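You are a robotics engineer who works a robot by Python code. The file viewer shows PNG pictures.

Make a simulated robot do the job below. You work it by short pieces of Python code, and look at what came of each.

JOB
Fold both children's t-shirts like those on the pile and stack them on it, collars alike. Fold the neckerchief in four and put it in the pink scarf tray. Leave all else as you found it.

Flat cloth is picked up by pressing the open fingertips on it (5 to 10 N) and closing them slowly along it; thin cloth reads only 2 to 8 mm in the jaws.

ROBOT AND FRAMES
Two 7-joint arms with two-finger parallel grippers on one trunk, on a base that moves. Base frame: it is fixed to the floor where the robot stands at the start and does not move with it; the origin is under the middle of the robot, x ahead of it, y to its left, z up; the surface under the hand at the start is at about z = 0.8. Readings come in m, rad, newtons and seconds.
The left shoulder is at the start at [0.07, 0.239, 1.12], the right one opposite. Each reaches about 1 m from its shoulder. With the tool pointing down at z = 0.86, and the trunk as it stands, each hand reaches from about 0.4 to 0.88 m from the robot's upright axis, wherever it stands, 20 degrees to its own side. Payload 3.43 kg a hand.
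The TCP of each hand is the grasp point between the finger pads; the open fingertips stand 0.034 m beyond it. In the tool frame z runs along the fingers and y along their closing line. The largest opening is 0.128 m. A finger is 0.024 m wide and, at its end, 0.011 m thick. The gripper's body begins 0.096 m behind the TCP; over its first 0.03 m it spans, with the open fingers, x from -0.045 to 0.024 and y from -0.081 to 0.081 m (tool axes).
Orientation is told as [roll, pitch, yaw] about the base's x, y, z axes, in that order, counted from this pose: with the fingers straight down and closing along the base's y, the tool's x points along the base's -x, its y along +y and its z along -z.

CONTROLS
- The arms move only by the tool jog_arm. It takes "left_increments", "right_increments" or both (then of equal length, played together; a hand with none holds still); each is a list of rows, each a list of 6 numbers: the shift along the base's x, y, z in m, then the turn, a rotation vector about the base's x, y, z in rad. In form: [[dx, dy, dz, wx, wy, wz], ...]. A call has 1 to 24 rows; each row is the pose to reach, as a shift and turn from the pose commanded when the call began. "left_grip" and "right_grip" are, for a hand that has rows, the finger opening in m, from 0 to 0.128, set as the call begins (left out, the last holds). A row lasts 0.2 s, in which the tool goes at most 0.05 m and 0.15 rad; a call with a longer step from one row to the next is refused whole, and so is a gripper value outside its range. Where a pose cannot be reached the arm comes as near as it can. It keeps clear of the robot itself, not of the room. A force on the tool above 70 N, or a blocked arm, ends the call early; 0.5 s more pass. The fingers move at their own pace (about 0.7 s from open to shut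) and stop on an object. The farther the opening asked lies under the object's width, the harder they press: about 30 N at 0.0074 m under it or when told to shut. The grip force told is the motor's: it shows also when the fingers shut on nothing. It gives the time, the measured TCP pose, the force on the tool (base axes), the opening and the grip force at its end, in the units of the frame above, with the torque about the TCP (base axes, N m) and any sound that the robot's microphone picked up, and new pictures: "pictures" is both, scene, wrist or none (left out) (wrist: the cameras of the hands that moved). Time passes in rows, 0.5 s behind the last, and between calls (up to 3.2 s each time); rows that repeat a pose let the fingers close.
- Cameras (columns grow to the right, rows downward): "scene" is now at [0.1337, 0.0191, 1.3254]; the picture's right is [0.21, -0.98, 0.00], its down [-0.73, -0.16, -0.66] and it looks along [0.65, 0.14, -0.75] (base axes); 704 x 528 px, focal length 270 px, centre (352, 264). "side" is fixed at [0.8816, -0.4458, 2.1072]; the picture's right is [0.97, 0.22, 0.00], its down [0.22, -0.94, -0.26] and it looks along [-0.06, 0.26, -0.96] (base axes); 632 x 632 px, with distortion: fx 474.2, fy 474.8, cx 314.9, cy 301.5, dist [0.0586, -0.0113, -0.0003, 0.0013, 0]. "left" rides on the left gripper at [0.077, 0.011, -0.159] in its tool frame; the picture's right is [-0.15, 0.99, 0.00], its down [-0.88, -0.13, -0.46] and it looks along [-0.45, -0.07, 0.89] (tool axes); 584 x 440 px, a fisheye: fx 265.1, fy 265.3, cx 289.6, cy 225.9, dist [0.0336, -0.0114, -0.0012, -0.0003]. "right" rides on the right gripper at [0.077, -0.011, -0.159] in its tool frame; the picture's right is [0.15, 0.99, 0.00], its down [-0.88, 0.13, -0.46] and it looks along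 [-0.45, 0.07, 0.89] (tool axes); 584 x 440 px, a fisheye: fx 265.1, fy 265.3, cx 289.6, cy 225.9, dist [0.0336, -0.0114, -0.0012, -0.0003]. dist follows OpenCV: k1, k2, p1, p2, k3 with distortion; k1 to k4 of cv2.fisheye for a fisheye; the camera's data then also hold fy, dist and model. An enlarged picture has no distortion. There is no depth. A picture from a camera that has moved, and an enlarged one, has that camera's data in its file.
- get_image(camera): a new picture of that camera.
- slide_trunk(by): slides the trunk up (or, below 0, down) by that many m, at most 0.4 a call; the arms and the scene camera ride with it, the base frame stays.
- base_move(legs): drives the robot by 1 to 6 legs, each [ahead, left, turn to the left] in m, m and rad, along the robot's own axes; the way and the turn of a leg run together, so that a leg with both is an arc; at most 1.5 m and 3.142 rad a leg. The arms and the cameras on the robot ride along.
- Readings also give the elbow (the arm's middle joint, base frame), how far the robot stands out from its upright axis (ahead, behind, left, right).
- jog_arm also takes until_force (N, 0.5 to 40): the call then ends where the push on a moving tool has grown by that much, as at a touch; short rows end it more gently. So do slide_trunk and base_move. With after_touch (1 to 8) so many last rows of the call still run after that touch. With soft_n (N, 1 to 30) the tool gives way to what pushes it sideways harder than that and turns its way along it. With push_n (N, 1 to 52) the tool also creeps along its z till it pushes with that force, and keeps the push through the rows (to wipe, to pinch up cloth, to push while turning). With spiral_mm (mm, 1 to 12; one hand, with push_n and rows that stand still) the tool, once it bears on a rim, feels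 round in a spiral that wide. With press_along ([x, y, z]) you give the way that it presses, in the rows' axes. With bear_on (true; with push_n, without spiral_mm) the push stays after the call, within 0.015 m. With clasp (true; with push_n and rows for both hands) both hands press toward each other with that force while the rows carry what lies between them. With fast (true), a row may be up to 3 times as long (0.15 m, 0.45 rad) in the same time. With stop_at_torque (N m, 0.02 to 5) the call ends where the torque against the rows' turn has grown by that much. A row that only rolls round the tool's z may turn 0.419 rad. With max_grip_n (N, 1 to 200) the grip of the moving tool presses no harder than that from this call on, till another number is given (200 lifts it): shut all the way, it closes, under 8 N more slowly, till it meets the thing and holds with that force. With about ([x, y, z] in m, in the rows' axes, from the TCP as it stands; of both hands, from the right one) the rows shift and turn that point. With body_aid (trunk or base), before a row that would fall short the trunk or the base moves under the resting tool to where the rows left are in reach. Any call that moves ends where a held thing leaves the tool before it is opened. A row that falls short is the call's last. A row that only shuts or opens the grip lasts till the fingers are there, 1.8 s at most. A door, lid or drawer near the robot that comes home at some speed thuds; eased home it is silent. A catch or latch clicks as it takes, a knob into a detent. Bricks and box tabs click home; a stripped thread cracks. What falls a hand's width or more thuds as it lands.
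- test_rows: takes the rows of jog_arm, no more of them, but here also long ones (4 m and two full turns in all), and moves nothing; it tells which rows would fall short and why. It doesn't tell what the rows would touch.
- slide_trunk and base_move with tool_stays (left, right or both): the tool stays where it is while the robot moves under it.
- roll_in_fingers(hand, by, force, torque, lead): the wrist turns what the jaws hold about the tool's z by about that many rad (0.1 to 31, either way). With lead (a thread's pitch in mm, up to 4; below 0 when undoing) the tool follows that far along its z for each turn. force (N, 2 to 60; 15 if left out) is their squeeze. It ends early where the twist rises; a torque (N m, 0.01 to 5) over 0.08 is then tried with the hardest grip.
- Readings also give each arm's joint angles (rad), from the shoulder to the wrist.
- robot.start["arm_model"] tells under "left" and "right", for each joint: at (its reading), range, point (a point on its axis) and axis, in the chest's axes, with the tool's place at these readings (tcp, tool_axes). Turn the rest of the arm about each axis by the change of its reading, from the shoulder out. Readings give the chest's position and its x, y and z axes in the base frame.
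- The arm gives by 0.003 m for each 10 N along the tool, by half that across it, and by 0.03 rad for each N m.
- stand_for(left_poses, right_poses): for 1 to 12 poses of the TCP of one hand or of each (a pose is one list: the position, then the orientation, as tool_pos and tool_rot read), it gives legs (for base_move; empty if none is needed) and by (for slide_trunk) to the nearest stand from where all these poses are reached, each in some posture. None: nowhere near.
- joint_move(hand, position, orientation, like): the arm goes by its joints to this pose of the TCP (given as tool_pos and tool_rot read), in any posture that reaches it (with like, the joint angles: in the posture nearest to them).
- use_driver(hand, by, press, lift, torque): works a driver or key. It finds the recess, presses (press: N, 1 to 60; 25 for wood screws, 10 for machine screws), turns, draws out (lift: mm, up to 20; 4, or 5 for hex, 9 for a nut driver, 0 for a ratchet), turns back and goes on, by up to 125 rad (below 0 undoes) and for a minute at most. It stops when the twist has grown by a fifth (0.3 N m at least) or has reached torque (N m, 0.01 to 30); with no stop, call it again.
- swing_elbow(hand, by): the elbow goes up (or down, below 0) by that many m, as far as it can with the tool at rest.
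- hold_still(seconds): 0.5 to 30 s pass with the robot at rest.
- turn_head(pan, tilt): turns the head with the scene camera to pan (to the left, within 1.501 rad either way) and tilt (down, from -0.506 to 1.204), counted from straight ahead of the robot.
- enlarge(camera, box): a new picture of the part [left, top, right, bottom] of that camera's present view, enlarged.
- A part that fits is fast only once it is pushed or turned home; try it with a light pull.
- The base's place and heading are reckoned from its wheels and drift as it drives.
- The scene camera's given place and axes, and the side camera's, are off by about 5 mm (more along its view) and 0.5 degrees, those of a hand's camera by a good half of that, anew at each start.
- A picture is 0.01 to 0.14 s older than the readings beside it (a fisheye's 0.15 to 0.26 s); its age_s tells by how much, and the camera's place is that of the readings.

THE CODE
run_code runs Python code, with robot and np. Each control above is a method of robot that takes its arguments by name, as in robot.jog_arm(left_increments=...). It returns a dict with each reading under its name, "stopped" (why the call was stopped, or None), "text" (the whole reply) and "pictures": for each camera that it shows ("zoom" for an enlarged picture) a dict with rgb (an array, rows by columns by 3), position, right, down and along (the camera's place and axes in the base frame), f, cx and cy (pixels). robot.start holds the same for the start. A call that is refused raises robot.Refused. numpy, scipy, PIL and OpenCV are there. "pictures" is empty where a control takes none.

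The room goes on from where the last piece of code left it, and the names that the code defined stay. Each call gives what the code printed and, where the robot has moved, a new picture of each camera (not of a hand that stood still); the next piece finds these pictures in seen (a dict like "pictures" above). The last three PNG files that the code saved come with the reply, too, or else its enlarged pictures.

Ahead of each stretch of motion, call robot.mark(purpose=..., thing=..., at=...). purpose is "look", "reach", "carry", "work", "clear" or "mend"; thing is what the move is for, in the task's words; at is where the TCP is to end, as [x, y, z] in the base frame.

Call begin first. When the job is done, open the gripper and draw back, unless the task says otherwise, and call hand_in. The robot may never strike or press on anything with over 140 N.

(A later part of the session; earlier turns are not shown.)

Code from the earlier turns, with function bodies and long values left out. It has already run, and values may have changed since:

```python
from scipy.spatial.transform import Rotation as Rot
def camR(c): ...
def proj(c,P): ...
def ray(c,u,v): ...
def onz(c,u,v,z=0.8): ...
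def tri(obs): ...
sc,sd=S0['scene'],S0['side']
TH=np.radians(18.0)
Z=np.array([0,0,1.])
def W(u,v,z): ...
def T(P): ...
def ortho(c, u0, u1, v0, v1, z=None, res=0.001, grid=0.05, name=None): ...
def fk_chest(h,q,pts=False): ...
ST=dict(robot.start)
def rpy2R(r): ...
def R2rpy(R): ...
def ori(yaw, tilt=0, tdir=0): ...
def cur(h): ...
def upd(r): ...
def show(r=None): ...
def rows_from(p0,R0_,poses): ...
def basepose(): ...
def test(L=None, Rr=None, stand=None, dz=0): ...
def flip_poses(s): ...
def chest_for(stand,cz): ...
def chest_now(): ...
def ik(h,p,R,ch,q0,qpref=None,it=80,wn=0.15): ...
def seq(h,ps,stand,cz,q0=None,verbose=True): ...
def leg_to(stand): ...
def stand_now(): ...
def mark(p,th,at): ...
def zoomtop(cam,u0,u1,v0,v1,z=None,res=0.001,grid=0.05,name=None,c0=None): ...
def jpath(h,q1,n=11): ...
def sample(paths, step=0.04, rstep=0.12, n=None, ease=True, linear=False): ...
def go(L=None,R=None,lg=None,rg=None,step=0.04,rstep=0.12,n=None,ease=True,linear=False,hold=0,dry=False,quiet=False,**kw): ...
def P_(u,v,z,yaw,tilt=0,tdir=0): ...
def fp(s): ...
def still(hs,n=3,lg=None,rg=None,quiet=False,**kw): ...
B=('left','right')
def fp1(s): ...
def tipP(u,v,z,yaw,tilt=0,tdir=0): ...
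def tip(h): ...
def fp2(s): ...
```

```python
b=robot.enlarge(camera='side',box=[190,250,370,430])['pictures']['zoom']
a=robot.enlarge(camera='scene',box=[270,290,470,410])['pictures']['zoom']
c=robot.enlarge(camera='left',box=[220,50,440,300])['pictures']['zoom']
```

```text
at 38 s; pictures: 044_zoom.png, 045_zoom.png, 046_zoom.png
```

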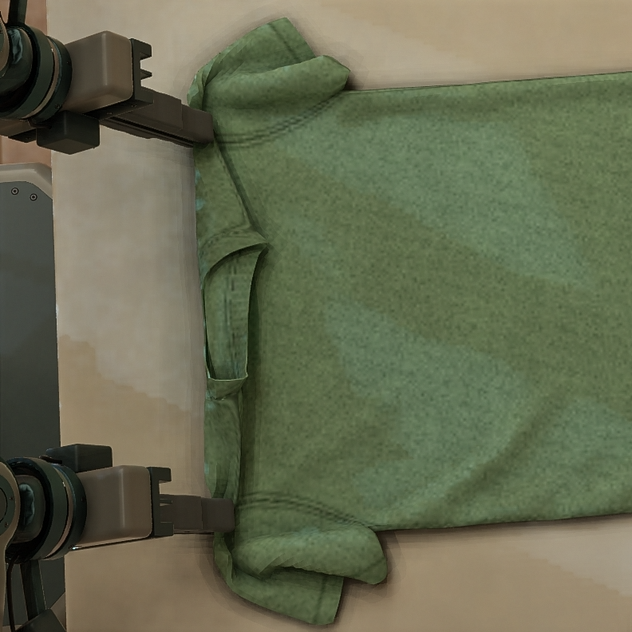

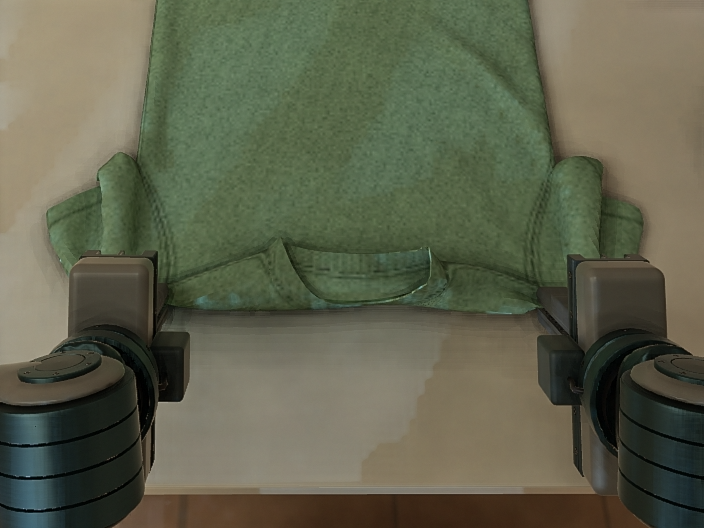

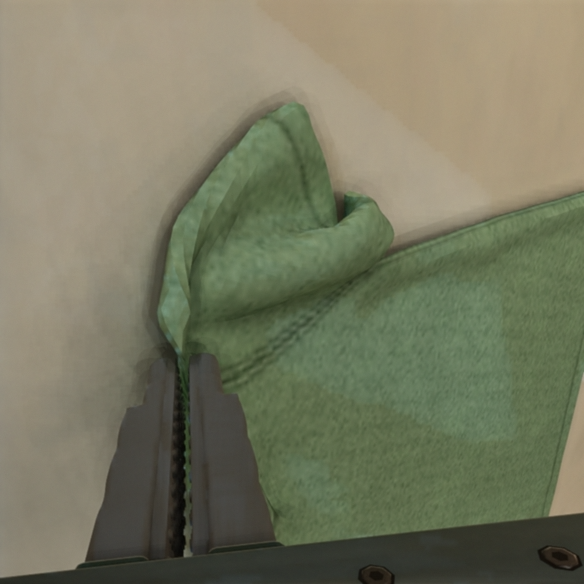

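```python
def fp3(s):
    y=-90*s; b=-0.435+0.154*s
    return [tipP(0.532,b,0.816,y,30),tipP(0.515,b,0.824,y,24),tipP(0.495,b,0.85,y,15),tipP(0.49,b+0.03*s,0.90,y,8)]
mark('clear','green t-shirt',fp3(1)[-1][0])
r=go(fp3(1),fp3(-1),lg=0.03,rg=0.03,step=0.015)
b=robot.enlarge(camera='side',box=[190,250,370,430])['pictures']['zoom']
```

```text
left uvz [ 0.4872 -0.2766  0.9076] F [ 0.2  0.3 -0.3] w 0.0296 gf 0.1 q [ 0.46  0.54 -1.27  2.48  0.44 -2.   -0.09] elb [0.42 0.04 1.02]
right uvz [ 0.4867 -0.5903  0.8918] F [-0.9 -0.4  1.7] w 0.0294 gf 0.0 q [ 0.53  0.83 -1.37  2.51  0.44 -1.72 -0.08] elb [ 0.39 -0.93  1.09]
t 40.8 stopped None
  >> ['right hand out of reach, approached as far as the arm can: row 6 (row 6: joint 4 at its end (1 is at the shoulder); short by 0.016 m and 0.035 rad)']
at 41 s; pictures: scene, right, left, side, 048_zoom.png
```

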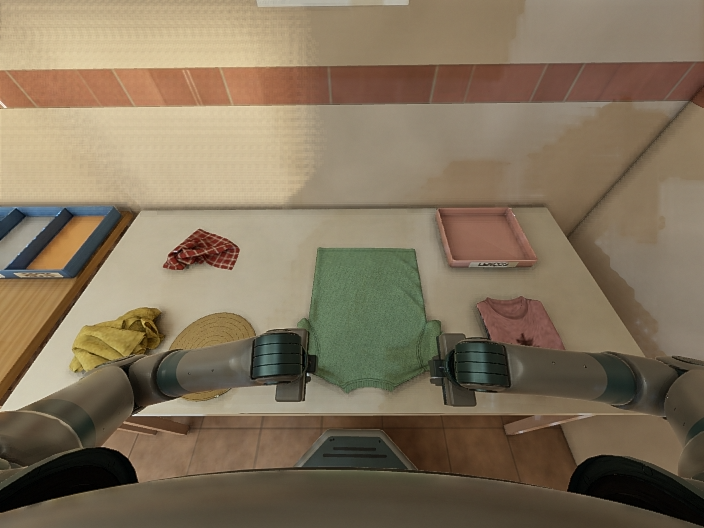

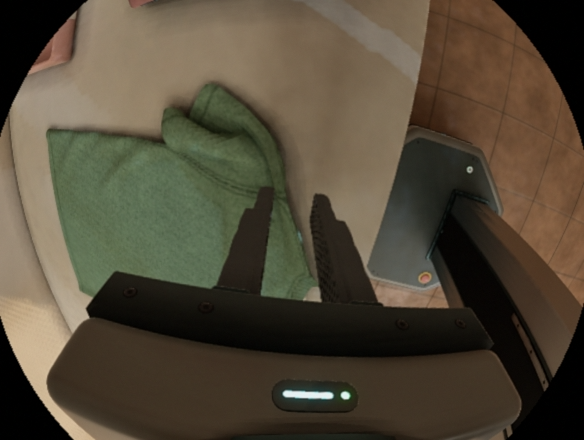

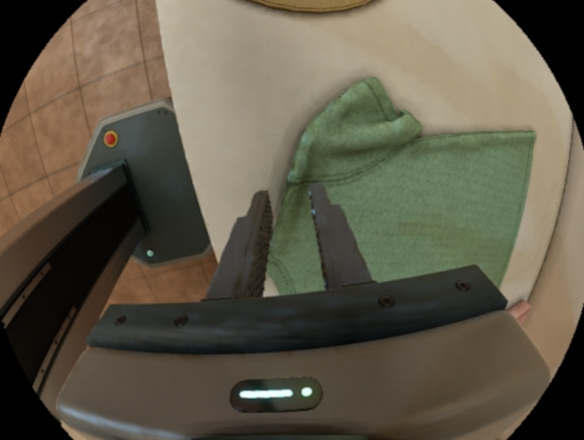

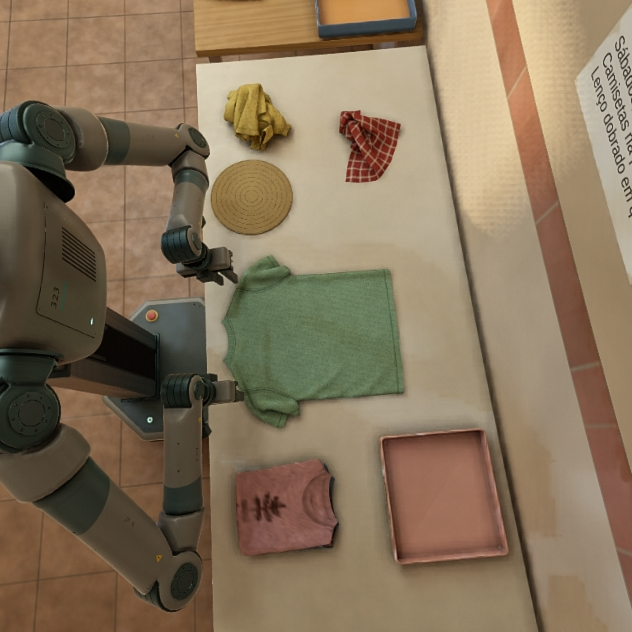

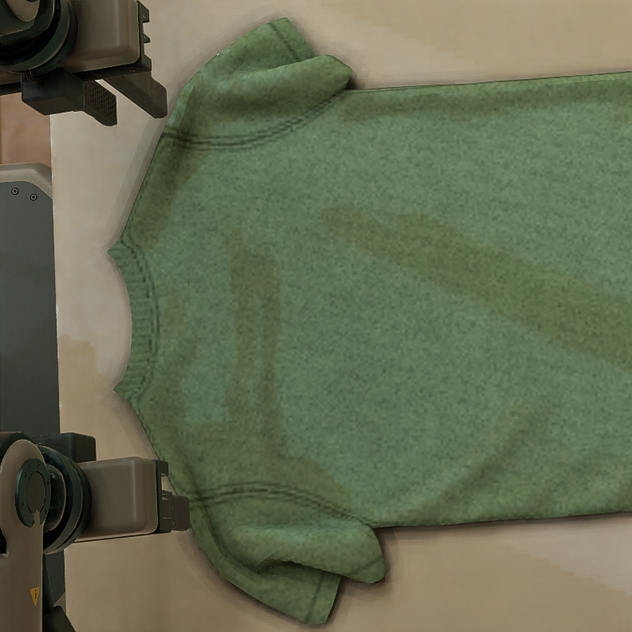

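```python
a=zoomtop('side',0.40,1.05,-0.78,-0.10,res=0.0008,name='a.png')
ortho(seen['left'],0.40,1.05,-0.5,-0.10,res=0.0008,name='b.png')
ortho(seen['right'],0.40,1.05,-0.78,-0.38,res=0.0008,name='c.png');
```

```text
at 41 s; pictures: a.png, b.png, c.png
```

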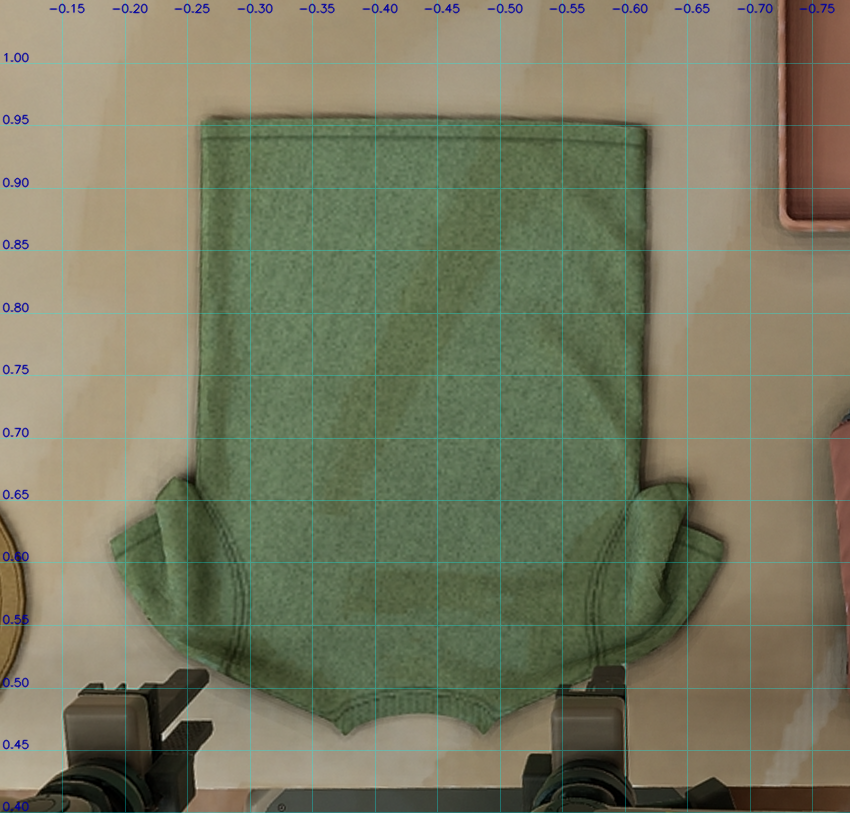

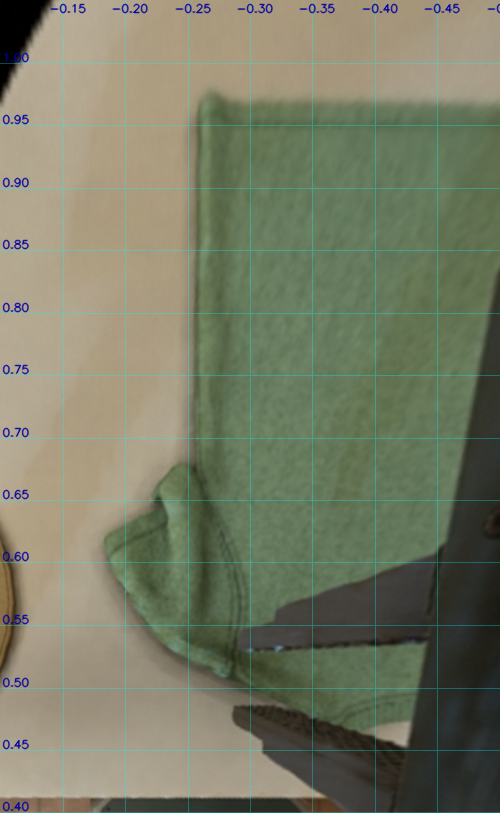

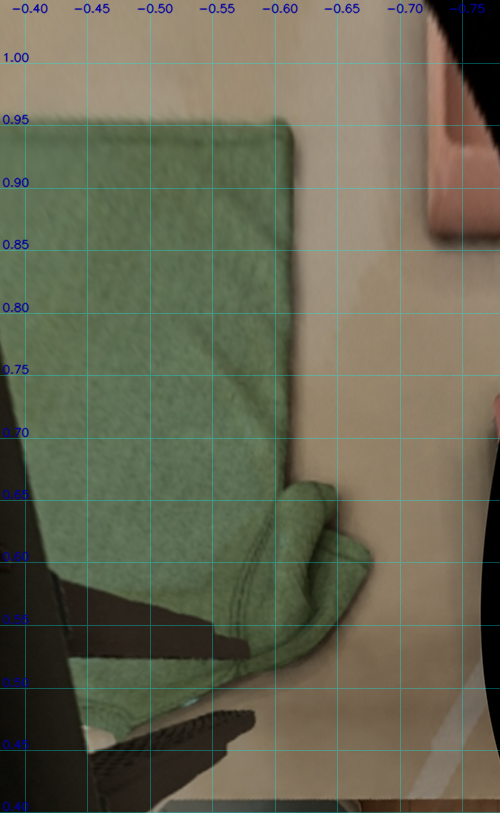

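```python
mark('reach','green t-shirt',W(0.603,-0.206,0.839))
r=go([P_(0.57,-0.225,0.895,-70),P_(0.603,-0.206,0.86,-60),P_(0.603,-0.206,0.839,-60)],[P_(0.565,-0.64,0.89,70),P_(0.598,-0.66,0.86,60),P_(0.598,-0.66,0.839,60)],lg=0.0,rg=0.0,step=0.03)
def stroke(dL=None,dR=None,pre=2,n=5,force=4,**kw):
    k=dict(kw)
    for h,d in(('left',dL),('right',dR)):
        if d is None: continue
        D=W(d[0],d[1],0)
        k[h+'_increments']=[[0.0]*6]*pre+[list(map(float,D*(i+1)/n))+[0,0,0] for i in range(n)]
    r=upd(robot.jog_arm(push_n=force,**k)); show(r); return r
mark('work','green t-shirt',W(0.578,-0.169,0.836))
r=stroke((-0.025,0.037),(-0.022,-0.037))
b=robot.enlarge(camera='side',box=[190,230,410,450])['pictures']['zoom']
```

```text
left uvz [ 0.6014 -0.205   0.8373] F [ 0.5 -0.2  0.6] w 0.0 gf 8.5 q [ 0.59  0.69 -1.14  2.03  0.82 -1.64  0.12] elb [0.44 0.1  1.08]
right uvz [ 0.5979 -0.6601  0.8372] F [-0.1 -0.2  1.1] w 0.0 gf 1.1 q [ 0.58  0.86 -1.13  2.04  0.88 -1.52 -0.  ] elb [ 0.4  -0.94  1.11]
t 42.7 stopped None
left uvz [ 0.5773 -0.1676  0.8365] F [ 0.6 -0.7  3.6] w 0.0 gf 8.5 q [ 0.54  0.79 -1.13  2.1   0.81 -1.59  0.11] elb [0.42 0.13 1.09]
right uvz [ 0.5758 -0.6969  0.8364] F [-0.2  2.6  4.2] w 0.0 gf 1.1 q [ 0.53  0.96 -1.12  2.08  0.88 -1.45 -0.03] elb [ 0.38 -0.97  1.14]
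t 44.6 stopped None
at 45 s; pictures: scene, right, left, side, 054_zoom.png
```

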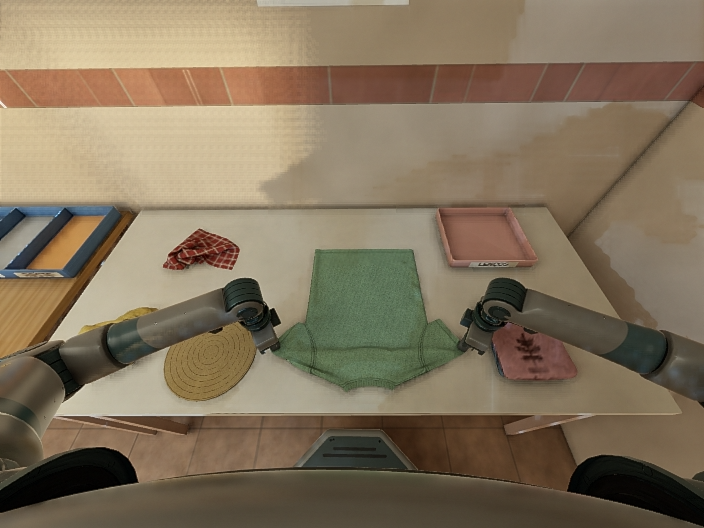

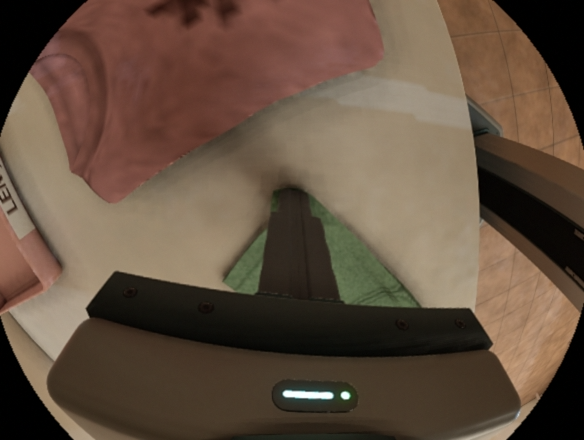

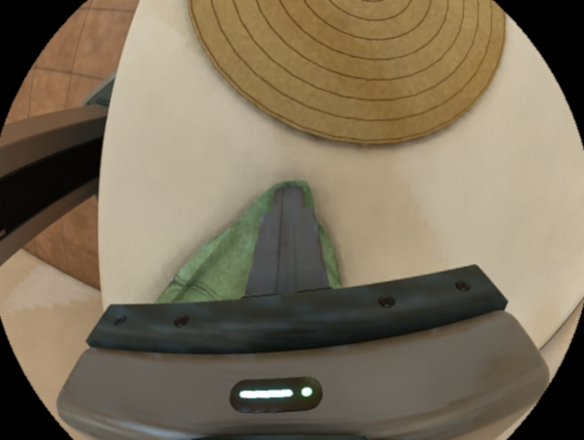

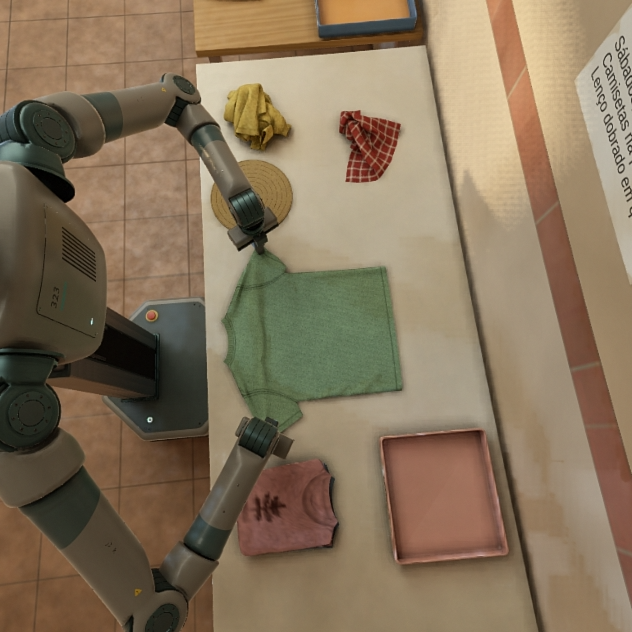

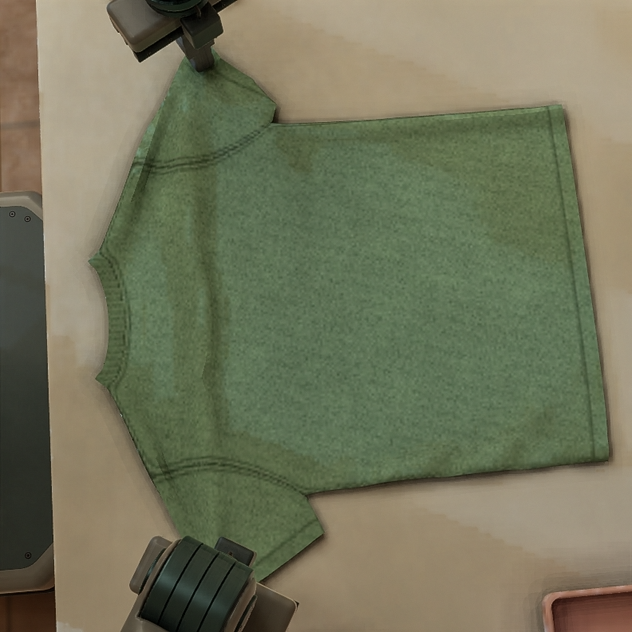

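```python
def foldposes(vc,s,uh,us):
    # s=+1 left flap
    td=90*s
    far=[P_(uh,vc+0.155*s,0.836,0),P_(uh,vc+0.098*s,0.90,0,10,td),tipP(uh,vc+0.04*s,0.815,0,20,td)]
    near=[P_(us,vc+0.24*s,0.836,0),P_(us,vc+0.098*s,0.96,0,10,td),tipP(us,vc-0.04*s,0.815,0,25,td)]
    return near,far
def evalstand(stand,cz,LP,RP):
    oL=seq('left',LP,stand,cz,verbose=False); oR=seq('right',RP,stand,cz,verbose=False)
    e=max(max(o[1] for o in oL),max(o[1] for o in oR))
    q4=[o[0][3] for o in oL+oR]
    dm=9
    for a,b,pa,pb in zip(oL,oR,LP,RP):
        def pts(o,p): 
            P=o[3]; return np.concatenate([np.linspace(P[1],P[3],8),np.linspace(P[3],P[5],8),np.linspace(P[5],p[0],6)])
        A,Bb=pts(a,pa),pts(b,pb); dm=min(dm,np.linalg.norm(A[:,None]-Bb[None],axis=2).min())
    return round(e,3),round(min(q4),2),round(max(q4),2),round(dm,2)
n1,f1=foldposes(-0.43,1,0.925,0.60); n2,f2=foldposes(-0.43,-1,0.925,0.60)
for hd in (35,45,55):
    for u0,v0 in((0.2,-0.5),(0.2,-0.57),(0.2,-0.64),(0.24,-0.6)):
        print(hd,u0,v0,evalstand((u0,v0,hd),1.36,n1+n2,f1+f2))
```

```text
35 0.2 -0.5 (np.float64(0.168), np.float64(0.94), np.float64(1.83), np.float64(0.15))
35 0.2 -0.57 (np.float64(0.067), np.float64(0.58), np.float64(1.87), np.float64(0.14))
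35 0.2 -0.64 (np.float64(0.027), np.float64(0.39), np.float64(1.87), np.float64(0.16))
35 0.24 -0.6 (np.float64(0.022), np.float64(0.69), np.float64(2.01), np.float64(0.16))
45 0.2 -0.5 (np.float64(0.23), np.float64(1.12), np.float64(1.7), np.float64(0.23))
45 0.2 -0.57 (np.float64(0.141), np.float64(0.93), np.float64(1.73), np.float64(0.18))
45 0.2 -0.64 (np.float64(0.054), np.float64(0.51), np.float64(1.73), np.float64(0.18))
45 0.24 -0.6 (np.float64(0.054), np.float64(0.99), np.float64(1.87), np.float64(0.19))
55 0.2 -0.5 (np.float64(0.27), np.float64(1.09), np.float64(1.73), np.float64(0.23))
55 0.2 -0.57 (np.float64(0.198), np.float64(1.14), np.float64(1.67), np.float64(0.25))
55 0.2 -0.64 (np.float64(0.126), np.float64(0.88), np.float64(1.59), np.float64(0.21))
55 0.24 -0.6 (np.float64(0.11), np.float64(1.2), np.float64(1.77), np.float64(0.22))
at 45 s; pictures: none, as the robot has not moved
```

```python
st=(0.2,-0.6,45)
seq('left',n1+n2,st,1.36); seq('right',f1+f2,st,1.36);
```

```text
l [ 0.6  -0.19  0.84] q [ 0.6   0.04 -0.8   1.42  0.46 -1.81  0.03] err 0.000 0.00 elb [ 0.27 -0.2   1.02]
l [ 0.6  -0.33  0.96] q [ 0.93 -0.02 -1.33  1.74  0.81 -1.99  0.74] err 0.002 0.01 elb [ 0.35 -0.16  1.11]
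l [ 0.6  -0.48  0.85] q [ 0.52 -0.36 -1.45  1.36  0.14 -1.99  0.64] err 0.014 0.06 elb [ 0.35 -0.36  1.03]
l [ 0.6  -0.67  0.84] q [ 0.39 -0.38 -1.45  1.26  0.33 -1.8   0.75] err 0.103 0.13 elb [ 0.32 -0.41  1.  ]
l [ 0.6  -0.53  0.96] q [ 0.64 -0.28 -1.2   1.69  0.73 -1.99  0.77] err 0.001 0.00 elb [ 0.36 -0.3   1.04]
l [ 0.6  -0.38  0.85] q [ 0.45 -0.1  -0.76  1.48  0.7  -1.83  0.15] err 0.000 0.00 elb [ 0.27 -0.28  0.99]
r [ 0.92 -0.27  0.84] q [ 0.87  0.25 -0.52  0.79  0.54 -1.54  0.96] err 0.000 0.00 elb [ 0.72 -0.54  1.11]
r [ 0.92 -0.33  0.9 ] q [ 0.69  0.44 -0.39  1.28  0.7  -1.67  1.02] err 0.000 0.00 elb [ 0.73 -0.64  1.08]
r [ 0.92 -0.4   0.85] q [ 0.46  0.58 -0.3   1.39  0.86 -1.43  0.94] err 0.000 0.00 elb [ 0.71 -0.74  1.05]
r [ 0.92 -0.58  0.84] q [ 0.27  0.77 -0.24  1.53  0.8  -1.65  0.93] err 0.000 0.00 elb [ 0.7  -0.84  1.07]
r [ 0.92 -0.53  0.9 ] q [ 0.5   0.66 -0.34  1.52  0.66 -1.96  0.99] err 0.000 0.00 elb [ 0.73 -0.76  1.07]
r [ 0.92 -0.46  0.85] q [ 0.68  0.48 -0.54  1.16  0.49 -1.92  0.99] err 0.000 0.00 elb [ 0.73 -0.66  1.08]
at 45 s; pictures: none, as the robot has not moved
```

```python
def virt(stand,ps):
    # poses in robot frame of 'stand' -> where they'd be if the robot stood as now
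    b,hd=basepose(); s,hs=W(stand[0],stand[1],0),TH+np.radians(stand[2]); M=Rot.from_euler('z',hd-hs).as_matrix()
    return [(M@(p-s)+b,M@R) for p,R in ps]
def up(ps,dz): return (ps[0]+dz*Z,ps[1])
for st in [(0.2,-0.64,45),(0.2,-0.68,40),(0.24,-0.68,45),(0.24,-0.66,38),(0.22,-0.72,45)]:
    LP=[up(n1[0],0.1)]+n1+[up(n1[2],0.08),up(n2[0],0.08)]+n2; RP=[up(f1[0],0.1)]+f1+[up(f1[2],0.08),up(f2[0],0.08)]+f2
    print(st,test(LP,RP,st))
```

```text
(0.2, -0.64, 45) left hand would fall short: row 6, 7, 8 (row 6: the arm would meet the robot's body; short by 0.098 m and 0.244 rad; another posture of the arm reaches the last pose; with body_aid the robot looks for a place from which the rows are in reach)
(0.2, -0.68, 40) right hand would fall short: row 1, 2, 3 (row 1: the arm is stretched; short by 0.007 m and 0.017 rad; another posture of the arm reaches the last pose; with body_aid the robot looks for a place from which the rows are in reach)
(0.24, -0.68, 45) every row is in reach
(0.24, -0.66, 38) right hand would fall short: row 2 (row 2: the arm is stretched; short by 0.012 m and 0.0 rad; another posture of the arm reaches the last pose; with body_aid the robot looks for a place from which the rows are in reach)
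(0.22, -0.72, 45) right hand would fall short: row 2, 3 (row 2: the arm is stretched; short by 0.094 m and 0.0 rad; another posture of the arm reaches the last pose; with body_aid the robot looks for a place from which the rows are in reach)
at 45 s; pictures: scene, side
```

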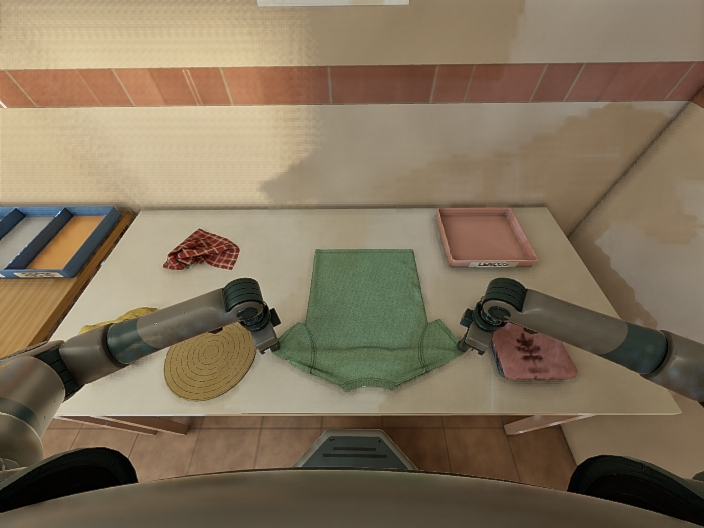

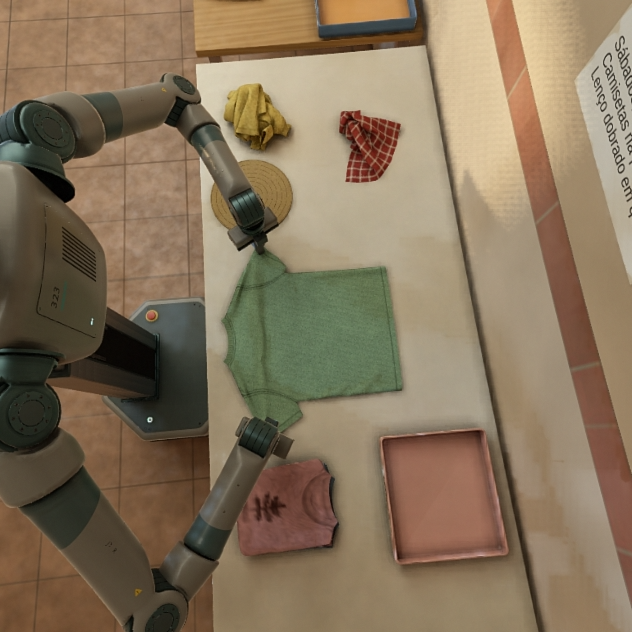

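```python
print('column',T(onz(sd,158,340,0.25)),T(onz(sd,158,398,0.25)),T(onz(sd,158,340,0.35)))
STB=(0.235,-0.665,45)
tl=virt(STB,[P_(0.585,-0.19,0.95,0)])[0]; tr=virt(STB,[P_(0.90,-0.33,0.97,0)])[0]
print(T(tl[0]),T(tr[0]))
mark('reach','green t-shirt',tl[0])
r=go([P_(0.585,-0.172,0.885,-58),tl],[P_(0.585,-0.695,0.885,48),tr],lg=0.035,rg=0.035,rstep=0.14)
```

```text
column [ 0.1137 -0.2935  0.25  ] [ 0.1144 -0.5186  0.25  ] [ 0.1453 -0.3152  0.35  ]
[ 0.7506 -0.3092  0.95  ] [ 0.8701 -0.6326  0.97  ]
left uvz [ 0.7496 -0.3093  0.9494] F [-0.2 -0.5 -0.1] w 0.0349 gf 0.1 q [ 0.97  0.39 -1.16  1.69  1.03 -1.77  0.33] elb [ 0.58 -0.02  1.14]
right uvz [ 0.8719 -0.6327  0.9679] F [0.  1.3 0.5] w 0.0349 gf 0.2 q [ 0.98  0.44 -0.85  1.3   0.93 -1.78  1.38] elb [ 0.57 -0.8   1.16]
t 48.4 stopped None
at 48 s; pictures: scene, right, left, side
```

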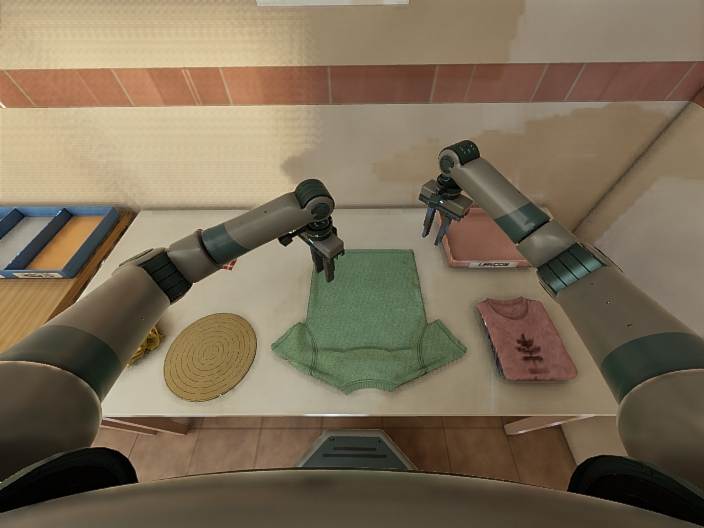

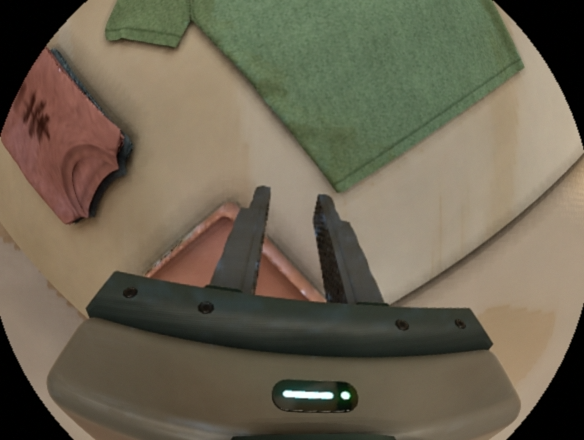

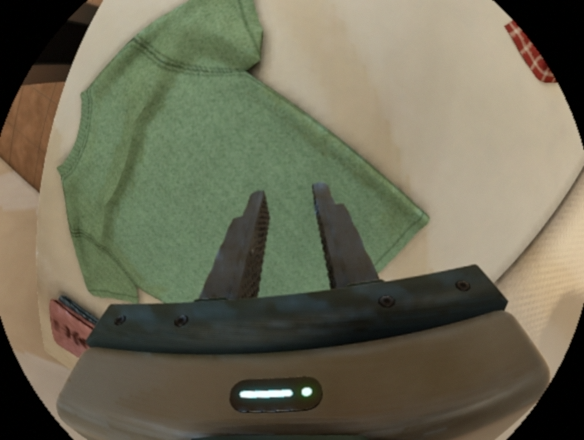

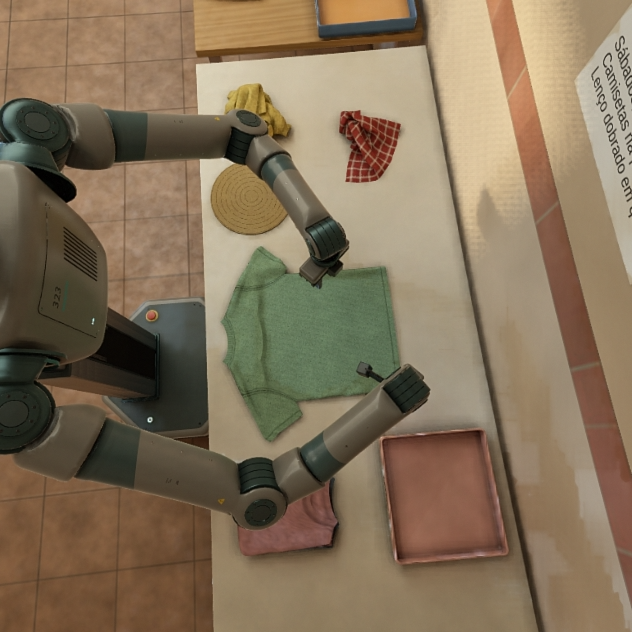

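```python
a=zoomtop('side',0.40,1.05,-0.78,-0.10,res=0.0008,name='a.png')
mark('reach','green t-shirt',W(0.585,-0.19,0.95))
r=upd(robot.base_move(legs=[leg_to(STB)])); show(r); print(stand_now())
L_=robot.get_image(camera='left')['pictures']['left']; R_=robot.get_image(camera='right')['pictures']['right']
ortho(L_,0.40,0.8,-0.5,-0.10,res=0.0007,name='b.png')
ortho(R_,0.62,1.02,-0.65,-0.20,res=0.0007,name='c.png');
```

```text
left uvz [ 0.5941 -0.1984  0.9495] F [-0.1  0.3 -0.3] w 0.0349 gf 0.0 q [ 0.97  0.39 -1.16  1.69  1.03 -1.77  0.33] elb [ 0.27 -0.11  1.14]
right uvz [ 0.9056 -0.3422  0.9683] F [ 0.1 -0.7  0.2] w 0.0349 gf 0.0 q [ 0.98  0.44 -0.85  1.3   0.93 -1.78  1.38] elb [ 0.81 -0.67  1.15]
t 51.3 stopped None
(np.float64(0.2335), np.float64(-0.6696), np.float64(44.28))
at 51 s; pictures: scene, right, left, side, a.png, b.png, c.png
```

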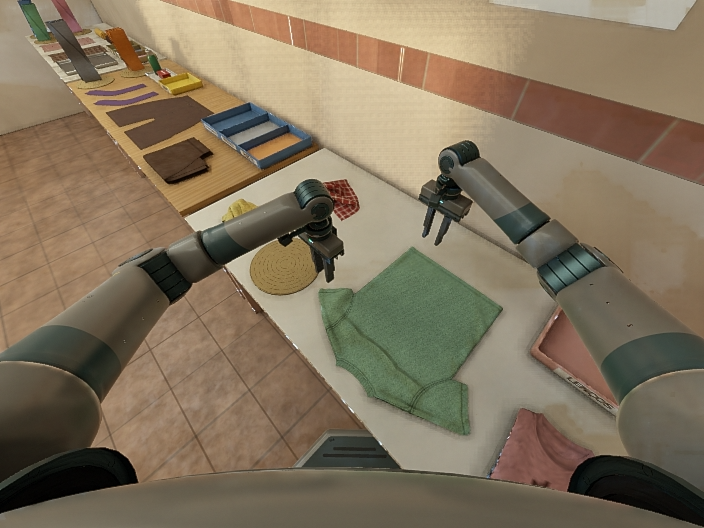

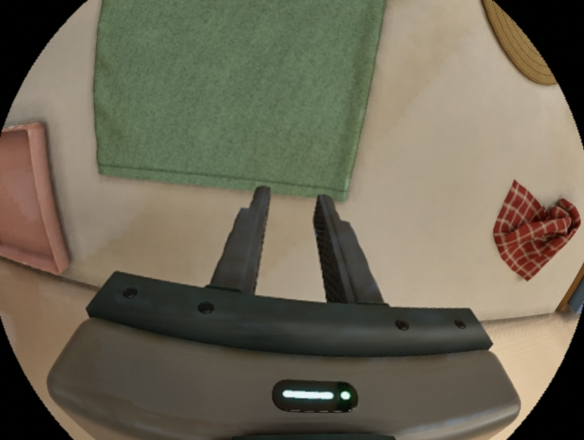

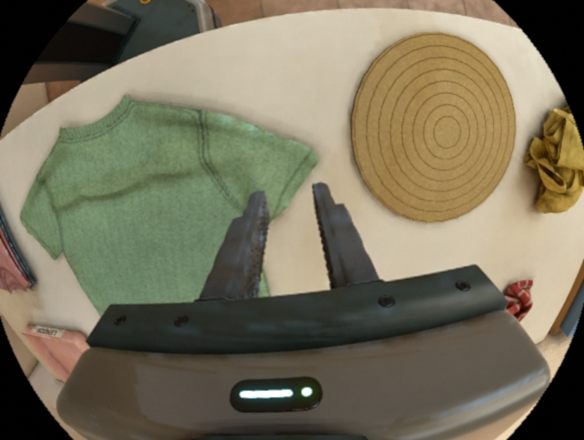

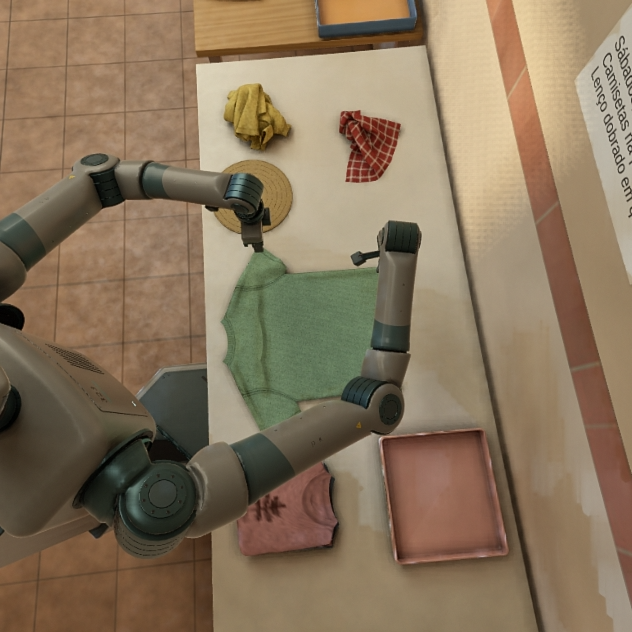

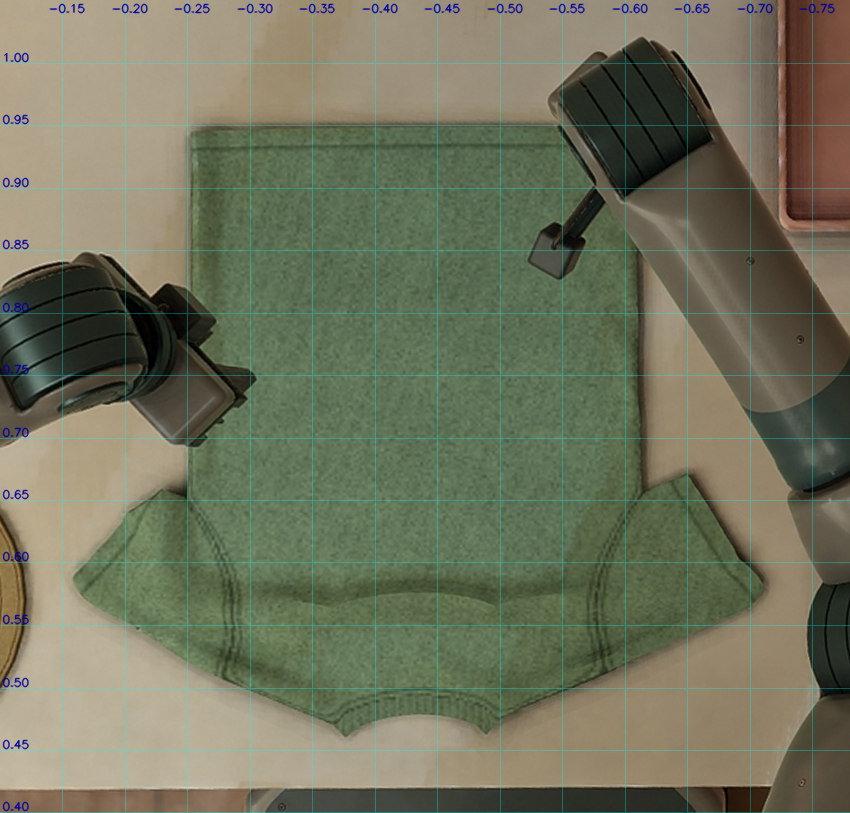

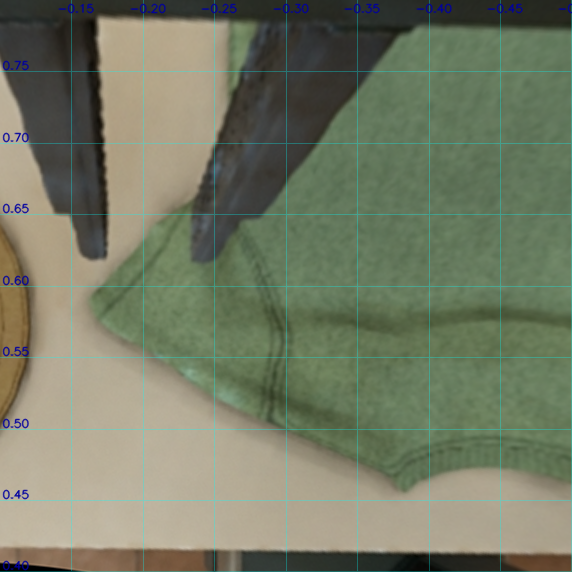

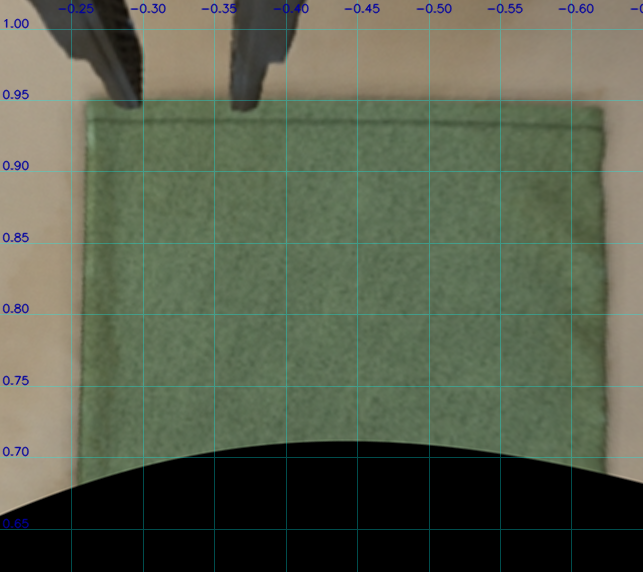

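```python
def pinch(hs,force=7,n1=3,n2=5):
    r=still(hs,n1,push_n=force,quiet=True)
    f=[r[h+'_force'][2] for h in hs]
    if min(f)<force*0.55: r=still(hs,3,push_n=force,quiet=True)
    print('pressed',[(round(T(ST[h+'_tool_pos'])[2],4),ST[h+'_force'][2]) for h in hs])
    return still(hs,n2,lg=0.0,rg=0.0,push_n=force,max_grip_n=25)
mark('reach','green t-shirt',W(0.59,-0.1935,0.836))
r=go([P_(0.59,-0.1935,0.87,0),P_(0.59,-0.1935,0.84,0)],[P_(0.926,-0.285,0.875,0),P_(0.928,-0.2825,0.84,0)],step=0.035)
r=pinch(B)
```

```text
left uvz [ 0.5871 -0.1927  0.8397] F [-0.3  0.6 -0.1] w 0.0349 gf 0.0 q [ 0.84  0.37 -1.22  1.53  0.9  -1.57  0.25] elb [ 0.25 -0.14  1.09]
right uvz [ 0.9281 -0.2809  0.84  ] F [ 0.3 -0.3  0. ] w 0.0349 gf 0.1 q [ 1.01  0.18 -0.91  0.64  0.82 -1.42  1.09] elb [ 0.75 -0.57  1.15]
t 53.7 stopped None
pressed [(np.float64(0.8364), 8.4), (np.float64(0.8363), 8.1)]
left uvz [ 0.5879 -0.1919  0.8365] F [ 0.6 -1.   8.1] w 0.0026 gf 29.8 q [ 0.84  0.37 -1.21  1.52  0.9  -1.56  0.25] elb [ 0.25 -0.14  1.1 ]
right uvz [ 0.9288 -0.2804  0.8365] F [-0.5  0.5  5.9] w 0.0033 gf 30.7 q [ 1.02  0.17 -0.9   0.6   0.82 -1.4   1.08] elb [ 0.75 -0.56  1.16]
t 57.0 stopped None
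at 57 s; pictures: scene, right, left, side
```

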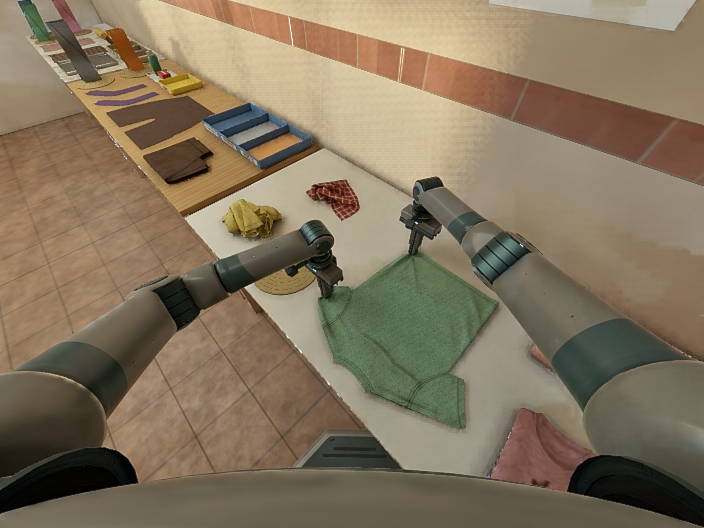

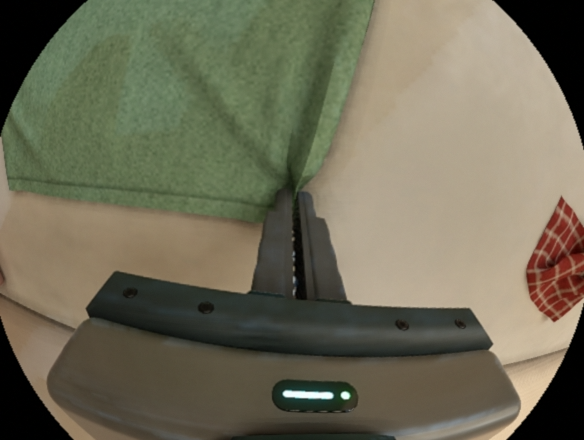

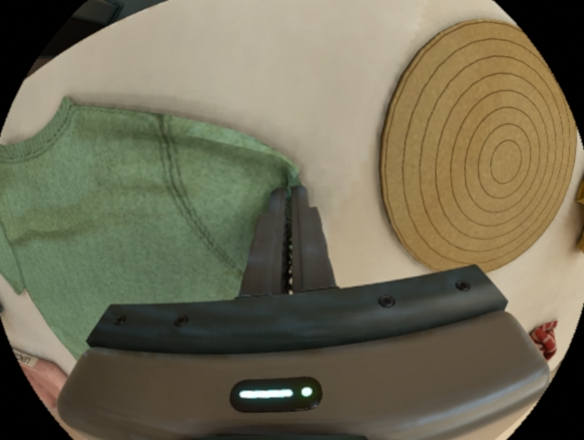

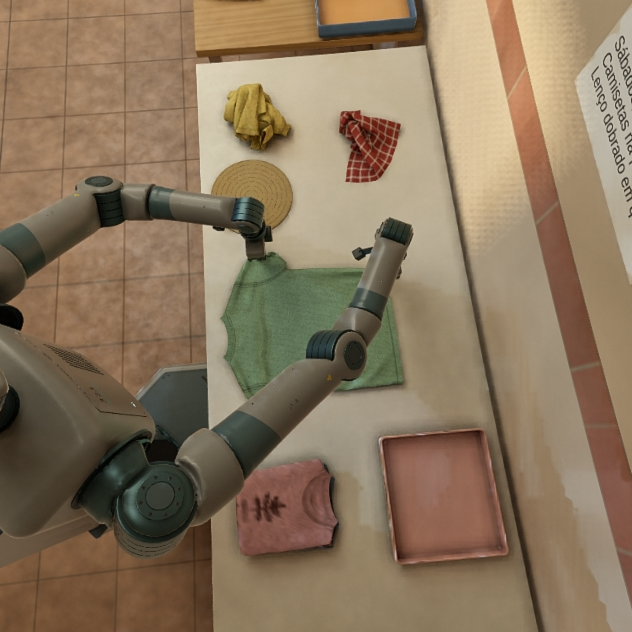

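```python
a=zoomtop('scene',0.40,1.05,-0.78,-0.10,res=0.0008,name='a.png')
b=robot.enlarge(camera='left',box=[200,100,380,260])
```

```text
at 57 s; pictures: a.png
```

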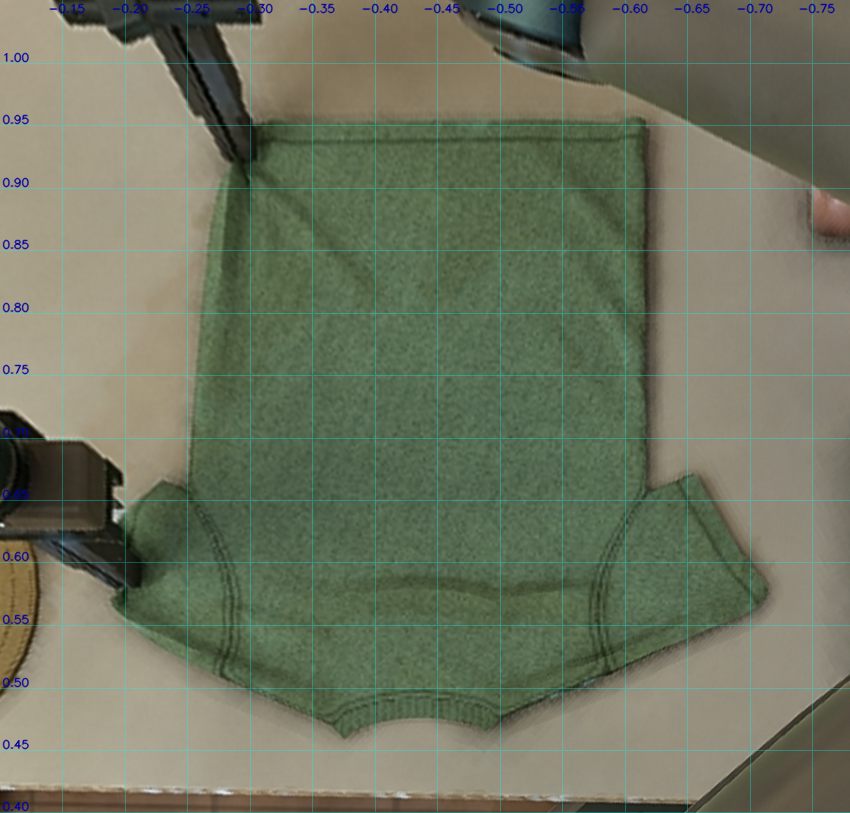

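```python
def arc(h,vf,s,tilt=22,zend=0.814,hf=0.9,du=0,extra=0,K=8,yaw=0,ex_h=0.0):
    t=tip(h); r=abs(t[1]-vf); out=[]
    for a in np.linspace(0,np.pi,K+1)[1:]:
        f=a/np.pi
        out.append(tipP(t[0]+du*f,vf+s*r*np.cos(a)-s*extra*f,t[2]+(zend-t[2])*f+(hf*r+ex_h)*np.sin(a),yaw,tilt*f,90*s))
    return out
AL=arc('left',-0.326,1,tilt=18,zend=0.816); AR=arc('right',-0.326,1,tilt=25,ex_h=0.008,extra=0.004)
go(AL,AR,step=0.03,dry=True)
```

```text
15 rows; every row is in reach
at 57 s; pictures: scene, side
```

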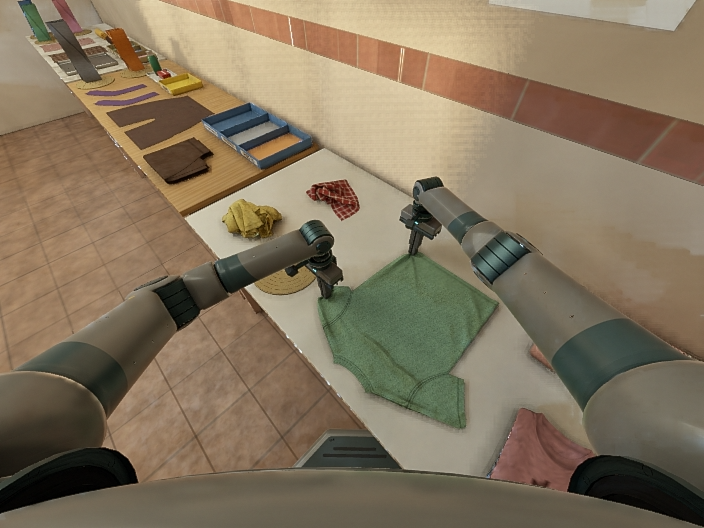

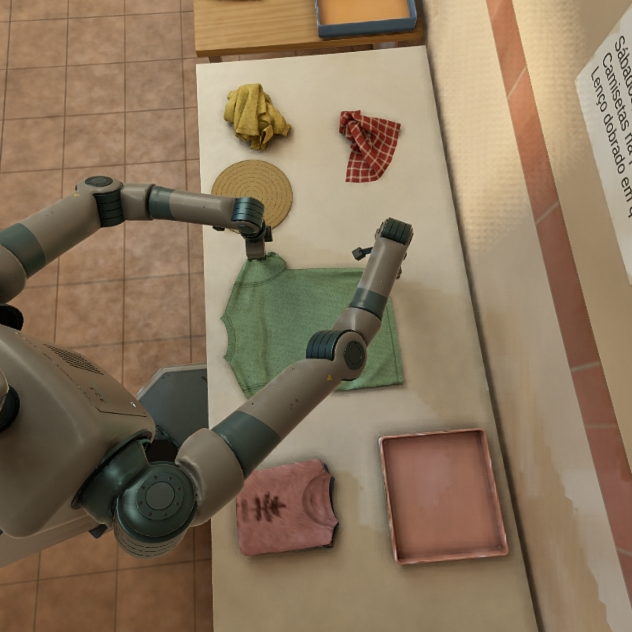

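```python
mark('work','green t-shirt',AL[-1][0])
r=go(AL,AR,step=0.03); print(tip('left'),tip('right'))
a=zoomtop('scene',0.40,1.05,-0.78,-0.10,res=0.0008,name='a.png')
```

```text
left uvz [ 0.5878 -0.4719  0.8451] F [0.3 0.2 0.7] w 0.0027 gf 30.2 q [ 1.04 -0.11 -1.88  1.7   0.89 -1.72  1.17] elb [ 0.43 -0.25  1.14]
right uvz [ 0.9281 -0.391   0.843 ] F [-0.1  1.   0.3] w 0.0033 gf 30.0 q [ 0.6   0.6  -0.66  1.38  0.97 -1.2   1.14] elb [ 0.77 -0.79  1.07]
t 61.4 stopped None
[ 0.5877 -0.4615  0.8127] [ 0.9281 -0.3767  0.8122]
at 61 s; pictures: scene, right, left, side, a.png
```

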